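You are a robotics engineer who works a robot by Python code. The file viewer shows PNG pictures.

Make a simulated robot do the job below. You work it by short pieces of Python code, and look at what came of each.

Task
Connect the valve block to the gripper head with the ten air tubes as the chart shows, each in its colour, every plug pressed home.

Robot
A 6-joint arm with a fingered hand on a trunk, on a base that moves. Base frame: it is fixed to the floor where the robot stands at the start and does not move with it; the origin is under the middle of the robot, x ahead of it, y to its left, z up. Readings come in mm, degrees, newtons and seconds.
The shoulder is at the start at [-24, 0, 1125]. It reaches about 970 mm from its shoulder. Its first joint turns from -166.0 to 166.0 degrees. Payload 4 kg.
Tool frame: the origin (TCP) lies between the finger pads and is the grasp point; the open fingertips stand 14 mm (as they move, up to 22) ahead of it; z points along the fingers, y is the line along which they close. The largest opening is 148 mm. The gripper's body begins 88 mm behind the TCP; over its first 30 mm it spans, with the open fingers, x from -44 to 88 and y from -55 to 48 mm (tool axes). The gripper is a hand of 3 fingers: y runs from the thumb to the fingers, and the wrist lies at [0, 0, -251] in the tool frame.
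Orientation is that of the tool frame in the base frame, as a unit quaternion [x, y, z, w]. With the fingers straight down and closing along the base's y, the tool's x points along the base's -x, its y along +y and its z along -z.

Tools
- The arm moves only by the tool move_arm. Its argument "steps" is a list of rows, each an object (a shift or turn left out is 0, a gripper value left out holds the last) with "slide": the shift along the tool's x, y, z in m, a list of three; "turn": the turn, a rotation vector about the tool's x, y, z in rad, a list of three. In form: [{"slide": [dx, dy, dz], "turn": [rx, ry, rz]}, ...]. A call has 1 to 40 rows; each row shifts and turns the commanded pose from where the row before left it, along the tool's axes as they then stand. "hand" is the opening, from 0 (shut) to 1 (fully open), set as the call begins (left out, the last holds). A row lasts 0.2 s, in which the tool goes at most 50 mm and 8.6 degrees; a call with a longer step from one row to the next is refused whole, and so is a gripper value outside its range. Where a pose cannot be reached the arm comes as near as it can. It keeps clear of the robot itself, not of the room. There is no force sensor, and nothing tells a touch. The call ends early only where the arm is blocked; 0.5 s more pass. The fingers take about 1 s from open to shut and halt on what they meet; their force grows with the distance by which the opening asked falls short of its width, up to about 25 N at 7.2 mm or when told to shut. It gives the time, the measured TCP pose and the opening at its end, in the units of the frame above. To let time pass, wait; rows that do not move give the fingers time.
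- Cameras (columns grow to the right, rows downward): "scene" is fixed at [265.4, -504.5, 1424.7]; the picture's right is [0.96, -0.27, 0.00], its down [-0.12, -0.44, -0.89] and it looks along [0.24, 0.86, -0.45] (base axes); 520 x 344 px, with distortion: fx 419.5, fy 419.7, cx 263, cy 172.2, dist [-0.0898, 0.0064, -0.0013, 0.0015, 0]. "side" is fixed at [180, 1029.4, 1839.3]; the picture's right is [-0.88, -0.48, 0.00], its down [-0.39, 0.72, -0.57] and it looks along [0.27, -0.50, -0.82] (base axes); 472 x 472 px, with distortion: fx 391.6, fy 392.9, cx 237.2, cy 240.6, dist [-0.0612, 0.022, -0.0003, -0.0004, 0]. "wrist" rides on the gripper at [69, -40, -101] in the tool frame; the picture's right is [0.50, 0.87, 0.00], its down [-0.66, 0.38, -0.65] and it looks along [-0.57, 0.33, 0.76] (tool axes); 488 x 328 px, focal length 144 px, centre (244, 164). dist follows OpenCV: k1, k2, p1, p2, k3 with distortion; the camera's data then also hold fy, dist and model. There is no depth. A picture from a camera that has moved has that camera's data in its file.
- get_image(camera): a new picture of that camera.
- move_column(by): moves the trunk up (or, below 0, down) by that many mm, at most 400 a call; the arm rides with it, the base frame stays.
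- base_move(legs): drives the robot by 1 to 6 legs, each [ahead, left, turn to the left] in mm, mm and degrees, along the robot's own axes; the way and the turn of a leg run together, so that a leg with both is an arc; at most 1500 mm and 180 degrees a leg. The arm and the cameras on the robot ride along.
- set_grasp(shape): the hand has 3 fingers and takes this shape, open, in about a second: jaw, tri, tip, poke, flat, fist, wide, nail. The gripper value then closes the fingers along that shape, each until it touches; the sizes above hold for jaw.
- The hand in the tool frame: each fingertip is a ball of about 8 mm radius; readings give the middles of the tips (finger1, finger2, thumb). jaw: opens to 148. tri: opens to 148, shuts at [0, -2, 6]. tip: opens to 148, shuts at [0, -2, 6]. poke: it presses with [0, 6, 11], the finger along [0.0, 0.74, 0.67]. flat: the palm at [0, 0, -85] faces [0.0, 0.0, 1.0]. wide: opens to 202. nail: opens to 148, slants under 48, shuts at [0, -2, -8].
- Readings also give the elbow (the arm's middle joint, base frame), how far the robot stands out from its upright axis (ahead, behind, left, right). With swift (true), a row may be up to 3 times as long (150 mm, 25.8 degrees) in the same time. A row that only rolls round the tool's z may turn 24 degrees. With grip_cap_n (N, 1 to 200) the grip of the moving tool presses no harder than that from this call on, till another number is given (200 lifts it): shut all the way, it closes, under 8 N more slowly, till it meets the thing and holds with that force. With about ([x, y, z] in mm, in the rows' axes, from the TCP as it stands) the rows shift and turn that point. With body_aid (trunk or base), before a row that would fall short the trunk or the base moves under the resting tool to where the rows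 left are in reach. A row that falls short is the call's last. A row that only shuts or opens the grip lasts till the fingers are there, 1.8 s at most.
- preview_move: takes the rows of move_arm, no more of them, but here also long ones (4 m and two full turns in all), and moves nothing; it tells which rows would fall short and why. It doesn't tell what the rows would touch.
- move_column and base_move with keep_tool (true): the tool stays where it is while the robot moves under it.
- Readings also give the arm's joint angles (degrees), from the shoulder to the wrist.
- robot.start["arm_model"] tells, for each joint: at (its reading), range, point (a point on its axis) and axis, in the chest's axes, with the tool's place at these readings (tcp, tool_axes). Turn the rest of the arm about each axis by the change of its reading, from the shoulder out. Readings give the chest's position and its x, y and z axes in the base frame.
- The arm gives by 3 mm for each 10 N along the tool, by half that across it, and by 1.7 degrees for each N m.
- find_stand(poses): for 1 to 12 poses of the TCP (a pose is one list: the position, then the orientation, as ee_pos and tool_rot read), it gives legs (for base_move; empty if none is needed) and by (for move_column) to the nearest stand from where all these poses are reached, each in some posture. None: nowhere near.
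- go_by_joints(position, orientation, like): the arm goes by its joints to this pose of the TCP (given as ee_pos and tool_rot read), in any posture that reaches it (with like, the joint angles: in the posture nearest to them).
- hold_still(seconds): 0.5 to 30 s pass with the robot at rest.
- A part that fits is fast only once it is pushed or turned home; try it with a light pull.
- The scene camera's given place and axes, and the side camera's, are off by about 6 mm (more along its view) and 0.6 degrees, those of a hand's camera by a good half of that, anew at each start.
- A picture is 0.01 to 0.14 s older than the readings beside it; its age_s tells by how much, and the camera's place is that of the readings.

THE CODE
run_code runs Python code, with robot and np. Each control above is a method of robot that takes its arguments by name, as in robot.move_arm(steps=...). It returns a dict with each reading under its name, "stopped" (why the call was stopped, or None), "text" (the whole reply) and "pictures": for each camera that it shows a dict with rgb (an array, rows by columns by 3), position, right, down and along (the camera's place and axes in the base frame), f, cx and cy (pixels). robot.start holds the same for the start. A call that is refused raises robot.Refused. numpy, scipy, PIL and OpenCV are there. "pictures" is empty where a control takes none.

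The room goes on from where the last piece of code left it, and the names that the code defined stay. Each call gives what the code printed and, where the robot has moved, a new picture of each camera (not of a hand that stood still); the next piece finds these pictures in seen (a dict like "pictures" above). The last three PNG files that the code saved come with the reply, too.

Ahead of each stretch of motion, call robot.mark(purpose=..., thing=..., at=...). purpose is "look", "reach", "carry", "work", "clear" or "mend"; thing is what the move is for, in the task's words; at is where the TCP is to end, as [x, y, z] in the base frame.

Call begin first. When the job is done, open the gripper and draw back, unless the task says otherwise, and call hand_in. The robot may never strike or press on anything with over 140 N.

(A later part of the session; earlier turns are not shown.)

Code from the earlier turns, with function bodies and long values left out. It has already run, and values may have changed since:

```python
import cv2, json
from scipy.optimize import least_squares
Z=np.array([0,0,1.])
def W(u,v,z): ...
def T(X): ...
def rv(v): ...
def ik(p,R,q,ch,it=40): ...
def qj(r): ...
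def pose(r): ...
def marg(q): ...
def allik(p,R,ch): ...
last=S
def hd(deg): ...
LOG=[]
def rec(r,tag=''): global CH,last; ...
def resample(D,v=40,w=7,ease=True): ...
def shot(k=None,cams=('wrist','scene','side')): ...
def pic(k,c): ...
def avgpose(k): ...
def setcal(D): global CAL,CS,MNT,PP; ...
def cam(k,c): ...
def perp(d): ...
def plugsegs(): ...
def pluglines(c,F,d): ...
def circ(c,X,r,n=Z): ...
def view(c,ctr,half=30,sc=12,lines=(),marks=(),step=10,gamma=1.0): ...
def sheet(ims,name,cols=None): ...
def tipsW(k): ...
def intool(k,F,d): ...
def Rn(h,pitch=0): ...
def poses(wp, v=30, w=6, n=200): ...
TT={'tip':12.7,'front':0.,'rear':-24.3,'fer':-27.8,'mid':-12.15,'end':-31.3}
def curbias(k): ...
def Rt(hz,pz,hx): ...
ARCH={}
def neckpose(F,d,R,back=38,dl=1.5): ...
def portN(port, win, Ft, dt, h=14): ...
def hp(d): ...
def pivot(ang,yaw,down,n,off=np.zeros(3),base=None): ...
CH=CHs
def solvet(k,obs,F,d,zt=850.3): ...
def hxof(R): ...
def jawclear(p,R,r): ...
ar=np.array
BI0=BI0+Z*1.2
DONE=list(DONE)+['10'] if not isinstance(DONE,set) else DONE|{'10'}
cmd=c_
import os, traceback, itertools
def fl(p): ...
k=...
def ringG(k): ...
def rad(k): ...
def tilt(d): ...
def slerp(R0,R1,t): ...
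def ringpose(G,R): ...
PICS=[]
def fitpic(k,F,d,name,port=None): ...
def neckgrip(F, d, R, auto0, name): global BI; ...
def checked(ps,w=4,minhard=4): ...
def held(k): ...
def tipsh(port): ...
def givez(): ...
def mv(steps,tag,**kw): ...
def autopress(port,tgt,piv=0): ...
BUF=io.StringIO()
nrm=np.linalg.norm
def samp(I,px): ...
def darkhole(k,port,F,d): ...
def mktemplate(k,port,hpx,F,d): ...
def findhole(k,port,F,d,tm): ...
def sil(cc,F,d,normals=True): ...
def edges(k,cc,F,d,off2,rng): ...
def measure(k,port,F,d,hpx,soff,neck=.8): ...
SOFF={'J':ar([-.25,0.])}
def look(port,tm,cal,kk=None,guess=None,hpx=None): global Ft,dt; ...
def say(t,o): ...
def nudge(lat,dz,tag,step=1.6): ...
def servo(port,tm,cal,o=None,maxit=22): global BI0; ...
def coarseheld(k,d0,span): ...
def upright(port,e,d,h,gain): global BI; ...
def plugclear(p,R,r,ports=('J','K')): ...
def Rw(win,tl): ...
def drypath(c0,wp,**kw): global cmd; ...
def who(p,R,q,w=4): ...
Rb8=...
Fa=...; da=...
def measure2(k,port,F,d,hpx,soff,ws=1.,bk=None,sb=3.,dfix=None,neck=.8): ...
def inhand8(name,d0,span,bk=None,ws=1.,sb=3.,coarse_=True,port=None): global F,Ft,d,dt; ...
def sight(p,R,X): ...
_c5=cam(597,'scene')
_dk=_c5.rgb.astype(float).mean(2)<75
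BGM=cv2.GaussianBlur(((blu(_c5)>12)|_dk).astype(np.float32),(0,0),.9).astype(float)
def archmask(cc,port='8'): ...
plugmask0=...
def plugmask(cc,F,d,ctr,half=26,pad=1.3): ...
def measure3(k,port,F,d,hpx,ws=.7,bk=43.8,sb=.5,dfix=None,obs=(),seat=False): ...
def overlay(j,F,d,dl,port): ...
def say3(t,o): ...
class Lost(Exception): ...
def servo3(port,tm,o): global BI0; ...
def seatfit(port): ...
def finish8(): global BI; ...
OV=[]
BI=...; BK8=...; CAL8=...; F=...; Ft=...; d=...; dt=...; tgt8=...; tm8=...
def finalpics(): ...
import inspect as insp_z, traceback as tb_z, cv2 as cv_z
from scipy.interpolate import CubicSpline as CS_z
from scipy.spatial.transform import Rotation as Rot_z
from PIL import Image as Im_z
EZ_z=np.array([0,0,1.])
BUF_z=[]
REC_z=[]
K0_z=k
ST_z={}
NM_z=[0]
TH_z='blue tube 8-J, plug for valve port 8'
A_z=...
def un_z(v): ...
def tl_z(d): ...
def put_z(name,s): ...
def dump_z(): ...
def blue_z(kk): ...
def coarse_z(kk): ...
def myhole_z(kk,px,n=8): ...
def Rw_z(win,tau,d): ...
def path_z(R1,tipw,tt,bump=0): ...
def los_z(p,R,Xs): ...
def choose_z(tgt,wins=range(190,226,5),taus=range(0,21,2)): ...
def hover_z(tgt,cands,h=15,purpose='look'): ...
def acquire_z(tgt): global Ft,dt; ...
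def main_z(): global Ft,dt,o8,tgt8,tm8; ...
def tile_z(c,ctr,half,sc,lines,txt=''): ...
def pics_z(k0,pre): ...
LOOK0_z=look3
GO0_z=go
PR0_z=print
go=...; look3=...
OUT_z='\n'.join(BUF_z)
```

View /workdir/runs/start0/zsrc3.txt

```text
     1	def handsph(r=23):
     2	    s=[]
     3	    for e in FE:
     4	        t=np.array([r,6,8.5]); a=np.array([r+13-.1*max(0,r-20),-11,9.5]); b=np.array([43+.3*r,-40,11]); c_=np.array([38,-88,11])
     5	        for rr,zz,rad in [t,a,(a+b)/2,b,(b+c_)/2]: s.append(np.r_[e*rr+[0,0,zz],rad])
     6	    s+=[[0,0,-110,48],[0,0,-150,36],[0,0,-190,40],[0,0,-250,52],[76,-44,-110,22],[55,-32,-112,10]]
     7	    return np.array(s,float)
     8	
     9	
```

View /workdir/runs/start0/zvals.txt

```text
     1	k=642
     2	cmd=(array([ 616.26,  403.86, 1025.63]), array([[-0.78,  0.63, -0.01],        [ 0.46,  0.57, -0.68],        [-0.42, -0.54, -0.73]]))
     3	Z=array([0., 0., 1.])
     4	BI0=array([ 4.48,  3.85, -1.31])
     5	BK8=44.176938759400265
     6	CAL8=[0.0, array([0.2 , 0.39])]
     7	PP={'1': array([500.68, 510.19, 949.43]), '2': array([546.02, 535.65, 949.43]), '3': array([526.14, 464.85, 949.43]), '4': array([571.48, 490.31, 949.43]), '5': array([551.6 , 419.51, 949.43]), '6': array([596.94, 444.97, 949.43]), '7': array(
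     8	p=array([496.31, 170.31, 896.17])
     9	Ft=array([15.95, 22.32, 40.24])
    10	dt=array([0.42, 0.54, 0.73])
    11	SOFF={'J': array([-0.25,  0.  ]), '8': array([-0.25,  0.1 ])}
    12	BGM=array([[0., 0., 0., ..., 0., 0., 0.],        [0., 0., 0., ..., 0., 0., 0.],        [0., 0., 0., ..., 0., 0., 0.],        ...,        [0., 0., 0., ..., 0., 0., 0.],        [0., 0., 0., ..., 0., 0., 0.],        [0., 0., 0., ..., 0., 0., 0.]],
    13	x=[7.2, 5.1, 10, 8.2, 38, 345, -70, 30, 0.8, 15.8]
    14	r_=17.236769677013704
    15	TT={'tip': 14.0, 'front': 0.0, 'rear': -24.3, 'fer': -27.8, 'mid': -12.15, 'end': -31.3, 'n42': -42}
    16	BI=array([ 5.97,  2.45, -2.56])
    17	tm8=(array([[-11.32,  -5.78,  -4.  ],        [-11.32,  -4.85,  -4.  ],        [-11.32,  -3.93,  -4.  ],        ...,        [ 12.77,  -8.56,  -4.  ],        [ 12.77,  -7.63,  -4.  ],        [ 12.77,  -6.71,  -4.  ]], shape=(521, 3)), array([[225
    18	DONE=['5', 'K', 'H', '4', 'F', '2', 'E', '7', '9', 'D', 'B', '6', 'A', '3', 'C', '1', 'G', '10', 'J']
    19	ARCH={'5K': array([[ 484.99,  235.3 ,  913.64],        [ 484.99,  235.3 ,  918.65],        [ 484.99,  235.3 ,  923.66],        [ 484.99,  235.3 ,  928.66],        [ 484.99,  235.3 ,  933.66],        [ 484.99,  235.3 ,  938.65],        [ 484.99, 
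    20	PICS=['ontoJ.png', 'ringJ.png', 'liftJ.png', 'overJ.png', 'alignJ.png', 'manJ.png', 'sweepJ.png', 'inJ0.png', 'inJ1.png', 'inJ2.png', 'inJ3.png', 'inJ4.png', 'inJ5.png', 'upJ.png', 'pressJ.png', 'pullJ.png', 'onto8.png', 'ring8.png', 'lift8.png'
    21	MNT=array([ 3.2 ,  0.38,  7.62, -0.  , -0.  ,  0.01])
    22	CS={'scene': <Cam object at 0x7f2481e422a0>, 'side': <Cam object at 0x7f2481e42180>}
    23	R=array([[ 0.9 , -0.36,  0.24],        [-0.42, -0.88,  0.24],        [ 0.13, -0.32, -0.94]])
    24	MR=array([[ 0.5 ,  0.87, -0.  ],        [-0.66,  0.38, -0.65],        [-0.57,  0.33,  0.76]])
    25	MP=array([  69.,  -40., -101.])
    26	U=array([0.87, 0.49, 0.  ])
    27	V=array([-0.49,  0.87,  0.  ])
    28	_ts=array([ -1. ,  -3.5,  -6. ,  -8.5, -11. , -13.5, -16. , -18.5, -21. ])
    29	_th=array([0.26, 0.52, 0.79, 1.05, 1.31, 1.57, 1.83, 2.09, 2.36, 2.62, 2.88])
    30	PL={'Lt': 14.0, 'rt': 3.0, 'Lb': 24.3, 'rb': 6.5, 'Lf': 7.0, 'rf': 4.3, 'rc': 2.95}
    31	CH=(array([ -16.8,  238.5, 1130.9]), array([[ 0.86, -0.49,  0.12],        [ 0.49,  0.87,  0.06],        [-0.13,  0.  ,  0.99]]))
    32	JI=[0, 1, 3, 4, 5, 6]
    33	RG=array([[-164.,  164.],        [ -84.,  118.],        [   2.,  147.],        [-164.,  164.],        [-115.,  115.],        [-172.,  172.]])
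    34	CAL={'scene': array([ 2.08, -2.25,  6.23, -0.  ,  0.  , -0.  ]), 'side': array([ 0.85, -0.37, -6.71,  0.  ,  0.  ,  0.  ]), 'm': array([ 3.2 ,  0.38,  7.62, -0.  , -0.  ,  0.01]), 'gv': array([574.27, 432.24, 949.43,   0.51]), 'gh': array([399.
    35	C0={'wrist': <Cam object at 0x7f2481a7c0e0>}
    36	PT=array([[  30. ,    0. , -167.5],        [  30. ,    0. ,    0. ],        [   3.5,    0.9,  375.4],        [ 116. ,   -3. ,  407. ],        [ 350.5,  -11.3,  393.6],        [ 359.8,  -11.3,  324.2]])
    37	AX=array([[ 0.  ,  0.  , -1.  ],        [ 0.04,  1.  ,  0.  ],        [ 0.04,  1.  ,  0.  ],        [ 1.  , -0.04, -0.06],        [ 0.04,  1.  ,  0.  ],        [ 0.13, -0.  , -0.99]])
    38	Q0=array([  2.01,  -9.84, 103.11,   0.27,  79.11, -92.05])
    39	TCP0=array([383.7, -11.3, 145.2])
    40	TA0=array([[-0.99,  0.  ,  0.13],        [-0.  ,  1.  , -0.  ],        [-0.13, -0.  , -0.99]])
    41	c_=(array([505.42, 695.73, 850.53]), array([[ 0.92, -0.4 ,  0.  ],        [-0.4 , -0.92, -0.  ],        [ 0.  ,  0.  , -1.  ]]))
    42	HAND=0.02364864864864865
    43	FE=[array([0.87, 0.5 , 0.  ]), array([-0.87,  0.5 ,  0.  ]), array([-0., -1.,  0.])]
    44	roll=50
    45	BOX={'valve': ([650, -43, 850.0], [773, 237, 943]), 'head': ([448, -64, 850.0], [551, 256, 907]), 'plate': ([458, -70, 850.0], [573, 258, 863]), 'jaws': ([400, -60, 850.0], [450, 252, 893]), 'table': ([333, -1500, 780], [1045, 1500, 850.0]), 'w
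    46	chartpts=array([[ 805.  ,   49.  ,  847.  ],        [ 809.93,   48.34,  856.21],        [ 814.86,   47.69,  865.41],        ...,        [ 860.64, -375.69, 1095.59],        [ 865.57, -376.34, 1104.79],        [ 870.5 , -377.  , 1114.  ]], shape=(1260
```

View /workdir/runs/start0/zframes.txt

```text
     1	642 over8 tips[ 1.3  1.1 69.7] cmd[-3.3  6.7 76.2] b[ 6.4 -0.8 -2.6] z(240, -47) q[  2.  56.  42. -37.  97. -21.]
     2	643 turn8 tips[-11.7  -7.2  73.4] cmd[-15.7  -3.9  79.3] b[ 6.9 -0.7 -0.7] z(210, -63) q[ 10.  59.  28. -16. 106.  -3.]
     3	    tip-hole[ 1.2 -0.1 17.3] d(30, -73) Ft[16.  22.5 39.5] dt[0.43 0.54 0.73] Fpx[267.  130.9] tippx[274.8 125.2] holepx[278.6 117.7] hole[ 0.  -0.5  0.3]
     4	644 near8 tips[-14.2  -6.6  59.3] cmd[-18.1  -4.   65.4] b[ 6.7  0.  -0.9] z(210, -63) q[ 10.  58.  33. -16. 102.  -2.]
     5	    tip-hole[-1.3  0.3  2.9] d(28, -73) Ft[15.8 22.5 39.7] dt[0.42 0.54 0.73] Fpx[266.9 130.9] tippx[274.7 125.3] holepx[276.4 125. ] hole[-0.  -0.6  0.4]
     6	645 touch8 tips[-15.1  -6.3  54.5] cmd[-18.   -4.3  60.8] b[ 5.8  0.6 -1.1] z(210, -63) q[ 10.  58.  34. -16. 102.  -2.]
     7	    tip-hole[-1.5  0.1 -1.1] d(27, -73) Ft[15.7 23.  39. ] dt[0.42 0.55 0.72] Fpx[267.3 131.5] tippx[275.3 126. ] holepx[276.1 127.3] hole[ 0.2 -0.1  0.1]
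     8	646 touch8 tips[-14.8  -6.7  53.1] cmd[-18.   -4.3  59.6] b[ 6.1  0.3 -1.2] z(210, -63) q[ 10.  58.  34. -16. 101.  -2.]
     9	    tip-hole[-0.8 -0.1 -1.9] d(26, -72) Ft[15.6 23.2 38.4] dt[0.42 0.56 0.71] Fpx[267.4 132. ] tippx[275.5 126.6] holepx[275.6 127.7] hole[ 0.3 -0.2  0.2]
    10	647 right8 tips[-11.3  -6.   52.9] cmd[-13.6  -2.   59.1] b[ 5.2 -1.4 -1. ] z(210, -63) q[ 10.  59.  31. -16. 103.  -2.]
    11	    tip-hole[-0.8 -0.5 -3.2] d(29, -76) Ft[14.1 20.8 40.2] dt[0.41 0.51 0.75] Fpx[264.5 131.2] tippx[271.9 125.4] holepx[271.8 126.9] hole[-0.1 -0.9  0.6]
    12	648 right8 tips[ 1.9  2.5 52.7] cmd[-1.   5.2 58.6] b[ 5.3 -0.6 -0.2] z(209, -67) q[ 10.  60.  29. -13. 102.  -2.]
    13	    tip-hole[-0.6 -0.3 -5.1] d(229, -87) Ft[ 6.1 11.5 47.6] dt[0.2  0.28 0.94] Fpx[252.5 129.7] tippx[256.2 124. ] holepx[255.3 126.1] hole[-0.4 -1.   0.7]
    14	649 in8 tips[ 2.4  2.4 49.9] cmd[-1.   5.2 55.4] b[ 5.6 -0.5  0.3] z(209, -67) q[ 10.  60.  29. -13. 101.  -2.]
    15	    tip-hole[-0.7  0.  -7.5] d(228, -87) Ft[ 6.  11.4 47.2] dt[0.2  0.28 0.94] Fpx[252.4 129.9] tippx[256.1 124.2] holepx[254.4 127.5] hole[-0.1 -1.2  0.8]
    16	650 push8 tips[-0.2  1.2 43.1] cmd[-2.4  3.3 47.4] b[4.4 0.3 1.2] z(210, -67) q[ 10.  59.  32. -13. 100.  -2.]
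    17	651 pivot8 tips[ 1.3  0.3 40.8] cmd[-2.7  1.8 41.6] b[ 6.5 -0.2  4.3] z(211, -72) q[ 11.  53.  43. -10.  90.  -2.]
    18	652 press8 tips[ 0.2  0.1 37.8] cmd[-3.4  1.3 37.6] b[6.1 0.6 4.8] z(211, -72) q[ 11.  53.  44. -10.  89.  -2.]
    19	653 press8 tips[ 0.5 -0.8 37.3] cmd[-3.5  0.9 32.4] b[6.4 0.1 9.1] z(211, -72) q[ 11.  53.  43. -10.  89.  -2.]
    20	654 pull8 tips[-1.6 -1.3 41.7] cmd[-3.5  0.9 47.9] b[ 4.6 -0.2 -1.4] z(210, -72) q[ 12.  53.  44. -10.  90.  -2.]
    21	655 pull8 tips[-0.7 -1.1 43.2] cmd[-3.5  0.9 50.3] b[ 5.  -0.1 -2.4] z(210, -72) q[ 12.  53.  43. -10.  90.  -2.]
    22	656 pull8 tips[ 0.5 -1.9 44. ] cmd[-3.5  0.9 52.1] b[ 5.8 -0.5 -3.4] z(209, -72) q[ 12.  53.  43. -10.  91.  -2.]
```

View /workdir/runs/start0/ports.png

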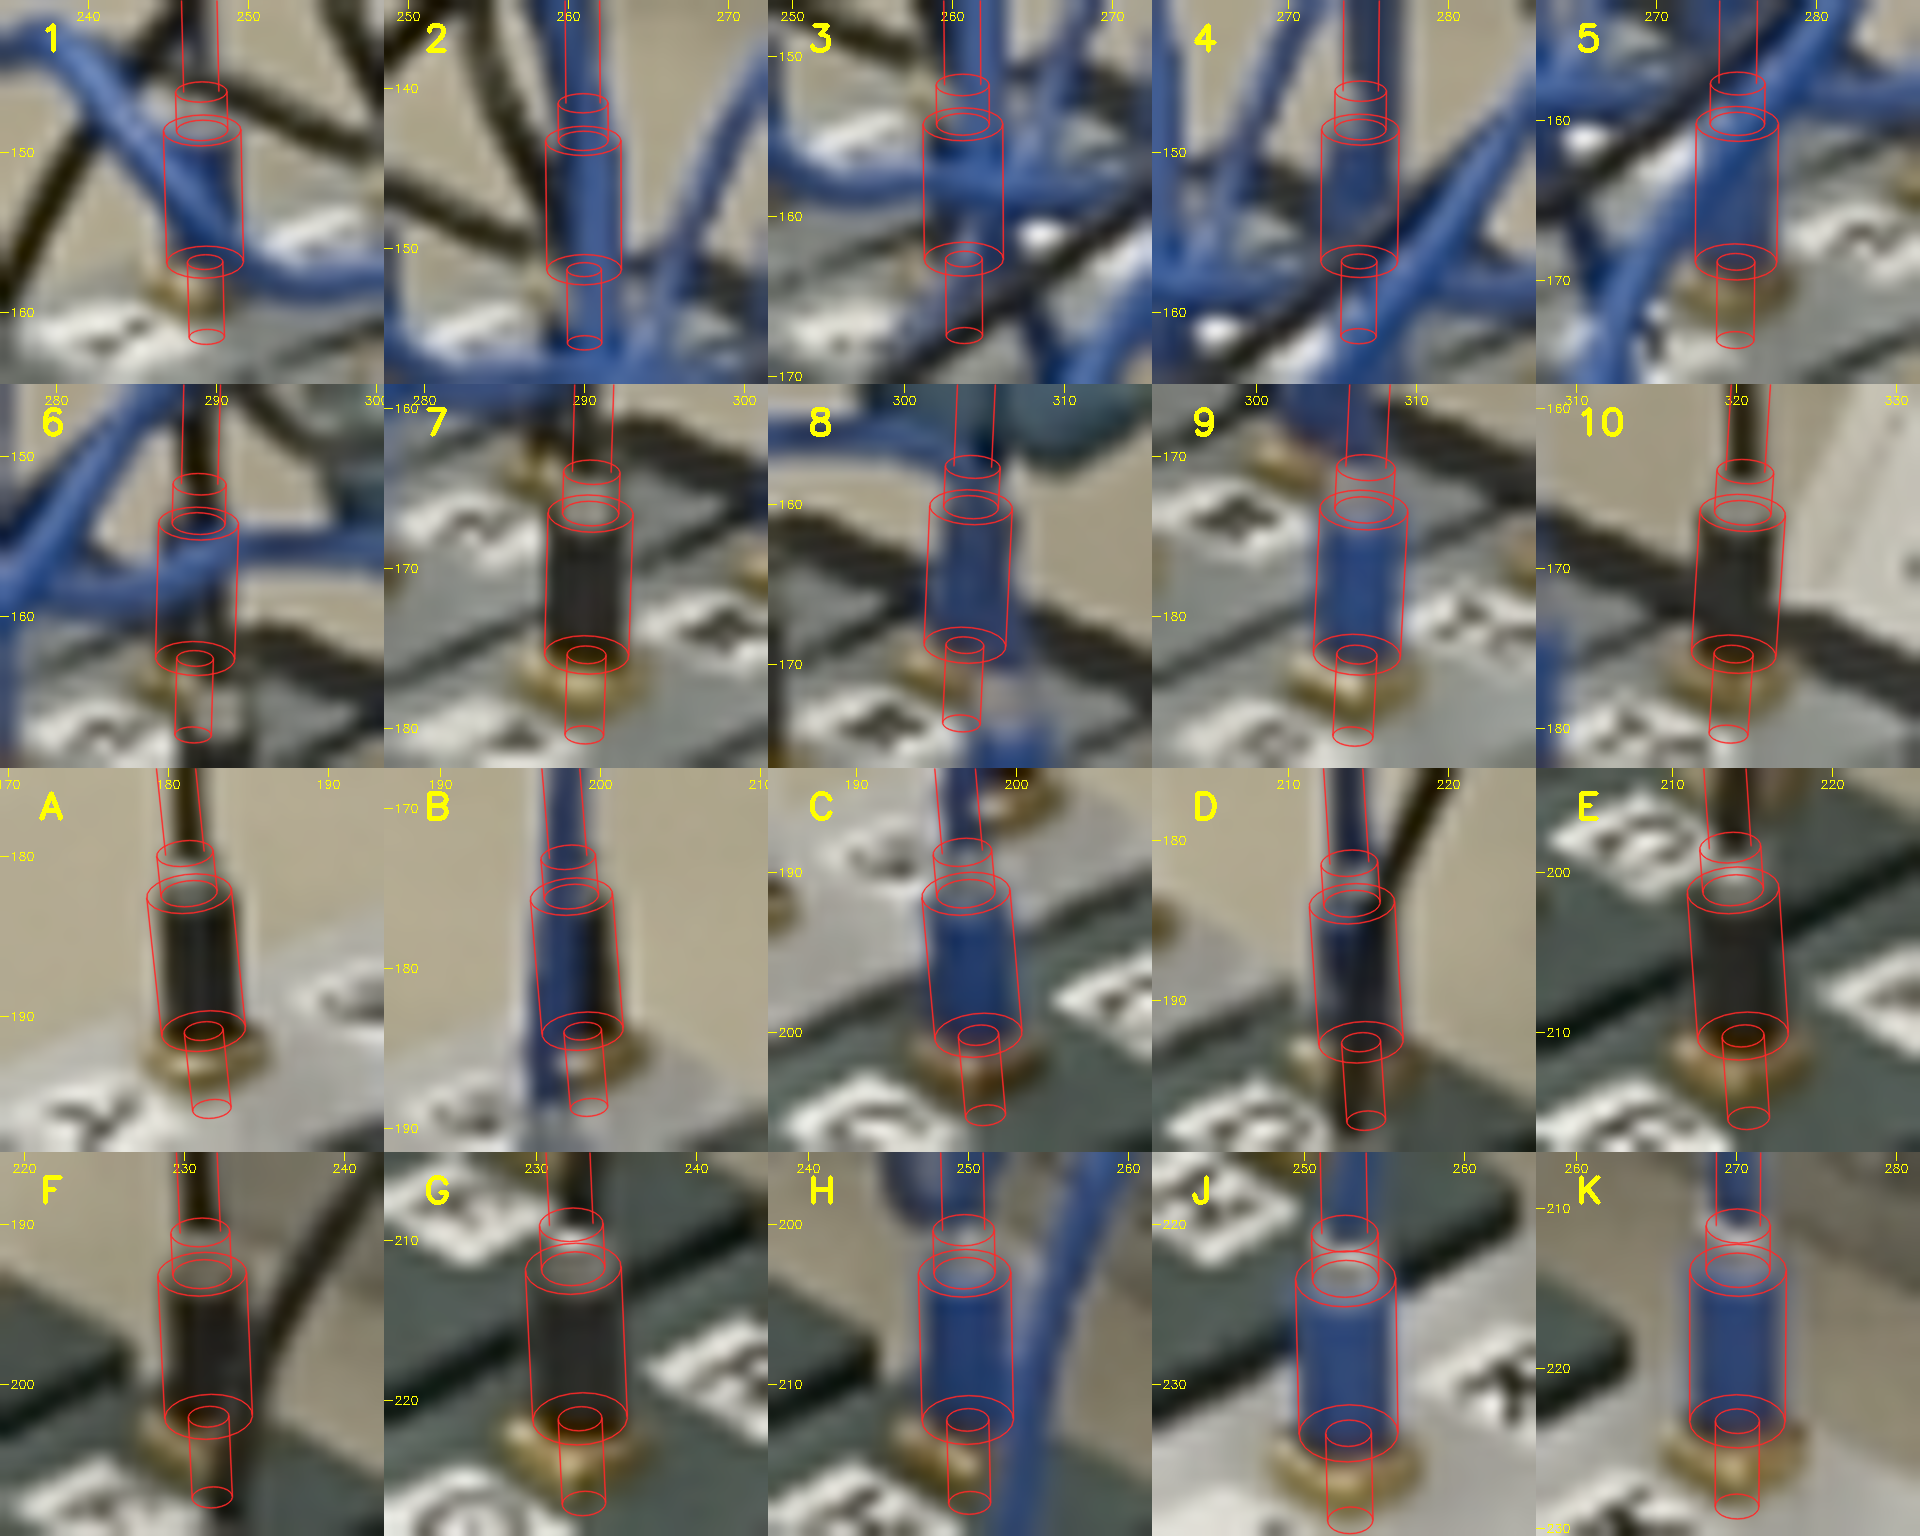

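View /workdir/runs/start0/c.png

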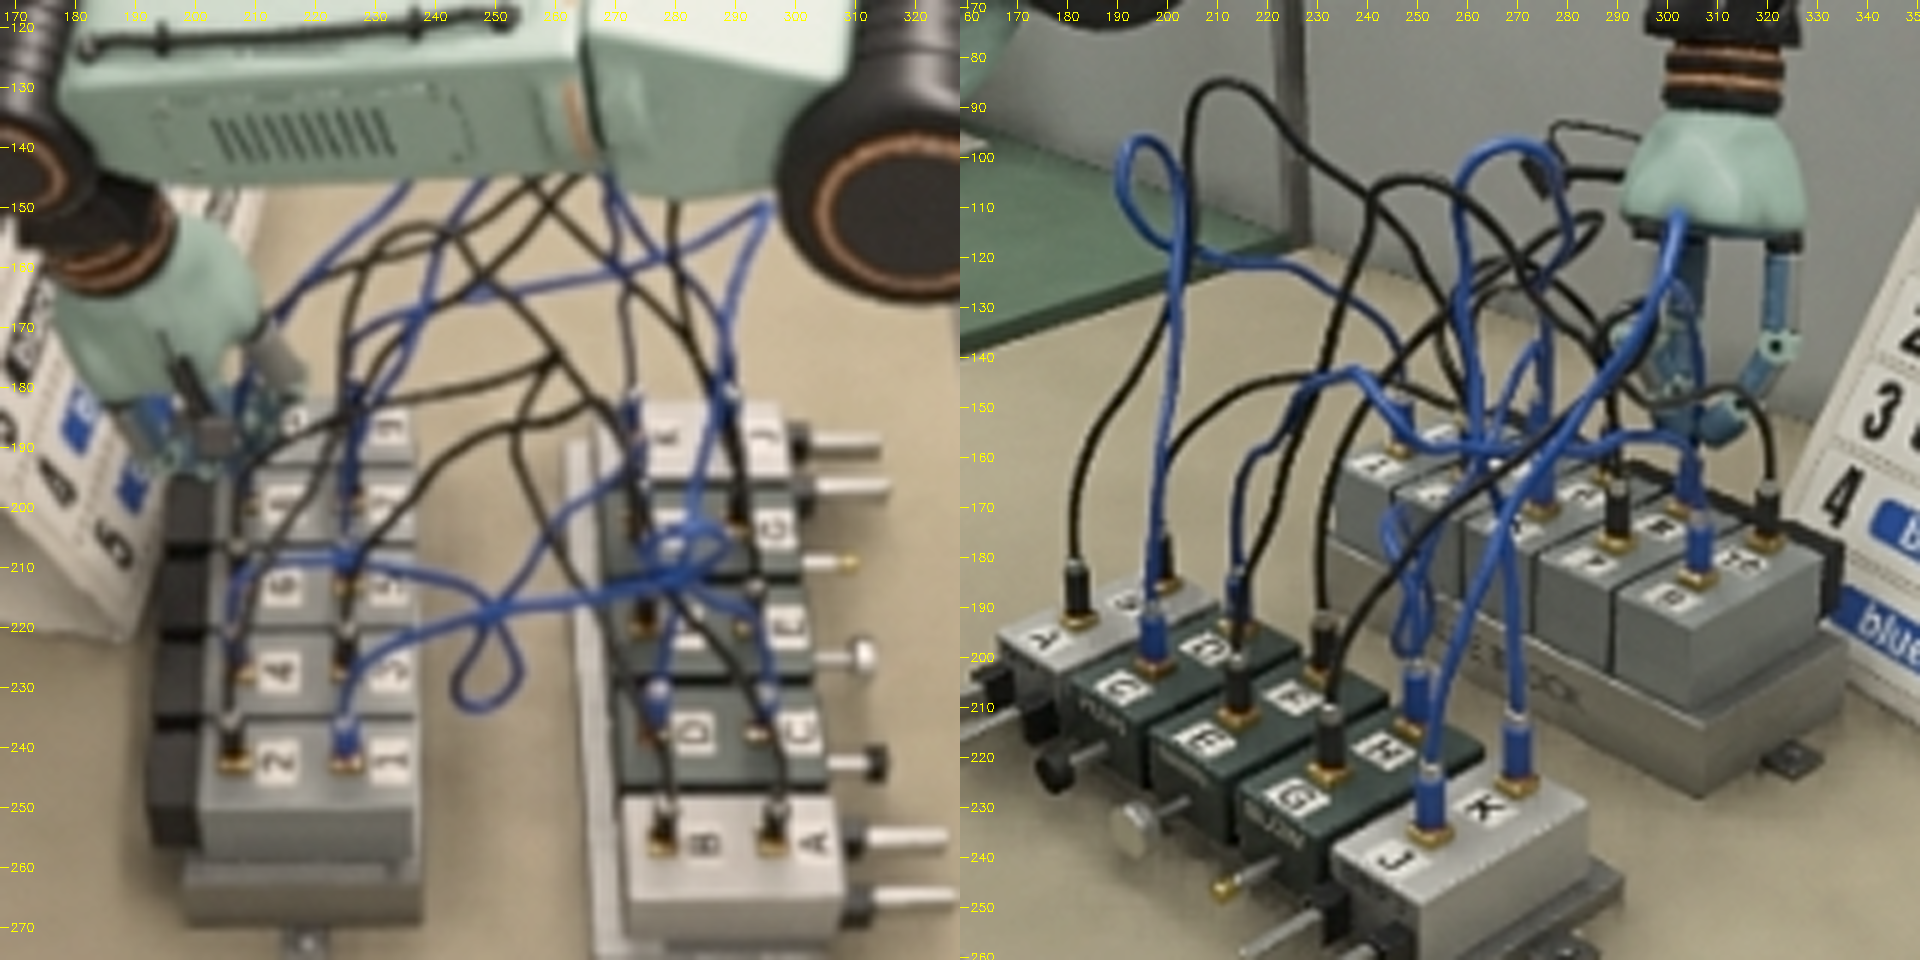

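```python
ST_z['opened']=False; ST_z['clear']=False; K1_z=k
def fin_z():
    global BI
    robot.mark(purpose='clear',thing='blue tube 8-J, plug in valve port 8',at=fl(W(620,-215,1166)))
    mv([-Z*2,-Z*3,-Z*3,-Z*3],'open8',hand=25/148); ST_z['opened']=True
    BI=curbias(k); G0=ringG(k); R0=cmd[1]; hx=hxof(R0); Rv=Rn(hx); ps=None; first=None
    for lean,zt in ((0,0),(8,0),(0,-15),(8,-15),(16,0)):
        wp=[ringpose(G0+hd(46)*17+Z*14,slerp(R0,Rv,.2)),ringpose(G0+hd(36)*30+Z*60,slerp(R0,Rv,.6+lean/40)),ringpose(W(760,-10,1120+zt),Rt(345,-88+lean,hx)),ringpose(W(718,-130,1145+zt),Rt(330,-76+lean,hx)),ringpose(W(620,-215,1160+zt),Rt(320,-80,hx))]
        first=first or wp
        try: ps=checked(poses(wp,v=26,w=5.5),w=25,minhard=0); break
        except RuntimeError: pass
    if ps is None:
        go(poses(first[:3],v=22,w=5),tag='off8'); go(poses([ringpose(W(735,-90,1135),Rt(335,-80,hx))],v=20,w=5),hand=.7,tag='clear8')
    else:
        i=next(i for i,(p_,R_) in enumerate(ps) if T(p_+BI)[1]<-125); go(ps[:i+1],tag='off8'); go(ps[i+1:],hand=1.,tag='clear8')
    ST_z['clear']=True
def raw_z():
    global k,cmd
    r=last; row=lambda v,R: {'slide':[float(x) for x in R.T@v/1000],'turn':[0.,0.,0.]}
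    robot.mark(purpose='clear',thing='blue tube 8-J, plug in valve port 8',at=fl(W(745,-10,1135)))
    if not ST_z['opened']: r=robot.move_arm(steps=[row(0*Z,pose(r)[1])]*4,hand=25/148)
    p,R=pose(r)
    if p[2]<1030: r=robot.move_arm(steps=[row(hd(46)*6+Z*7,R)]*3+[row(Z*14,R)]*3); p,R=pose(r)
    for n in range(2):
        if p[2]>1125: break
        ax=np.cross(R[:,2],-Z); a=min(np.radians(tilt(R[:,2])),.3)*(1 if T(R[:,2])[0]<0 else 0); tv=R.T@(ax/max(nrm(ax),1e-6))*a/5; dv=(W(745,-10,1135)-p)/5; rows=[]; Rc=R
        for j in range(5): rows.append({'slide':[float(x) for x in Rc.T@dv/1000],'turn':[float(x) for x in tv]}); Rc=Rc@rv(tv)
        r=robot.move_arm(steps=rows); p,R=pose(r)
    r=robot.move_arm(steps=[row(hd(250)*14+Z*3,R)]*5,hand=.7); cmd=(pose(r)[0]-BI,pose(r)[1]); k=rec(r,'rawclear'); shot(k)
try: fin_z()
except Exception: print(tb_z.format_exc()[-900:])
if not ST_z['clear']:
    try: raw_z()
    except Exception: print(tb_z.format_exc()[-900:])
try:
    print('end',k,'tips at',T(ringG(k)).round(),'opening',last['grip_width'],'stopped',[LOG[j]['r']['stopped'] for j in range(K1_z,len(LOG))],'t',last['time'])
    ims=[]
    for j,ns in ((642,['4','5','6','7','9']),(K1_z+1,['5','6','8','D','F'])):
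        c_z=cam(j,'wrist')
        for n in ns:
            im=view(c_z,c_z.proj(PP[n]+Z*10),32,6,pluglines(c_z,PP[n],-Z),gamma=.7,step=20); cv2.putText(im,'%s f%d'%(n,j),(40,50),0,1.,(255,255,0),2); ims.append(im)
    sheet(ims,'wristports.png',5)
except Exception: print(tb_z.format_exc()[-500:])
try:
    c_z=cam(k,'side'); ims=[]
    for n in [str(i) for i in range(1,11)]+list('ABCDEFGHJK'):
        im=view(c_z,c_z.proj(PP[n]+Z*12),12,16,pluglines(c_z,PP[n],-Z),gamma=.7,step=10); cv2.putText(im,n,(40,50),0,1.2,(255,255,0),3); ims.append(im)
    sheet(ims,'sideports.png',5)
except Exception: print(tb_z.format_exc()[-500:])
try: finalpics()
except Exception: print(tb_z.format_exc()[-500:])
```

```text
rows 19 hard 62 dq 5 marg 25 j5 71 tubes [24, 29, 36, 62, 88, 81, 88, 106, 120, 129] [ 44.  32.  56.   6.  76. -35.] every row is in reach
fingertips at the last pose, as now be
end 659 tips at [ 618. -216. 1158.] opening 146.5 stopped [None, None, None, None] t 1361.5
at 1361 s; pictures: scene, wrist, side, sideports.png, ports.png, c.png
```

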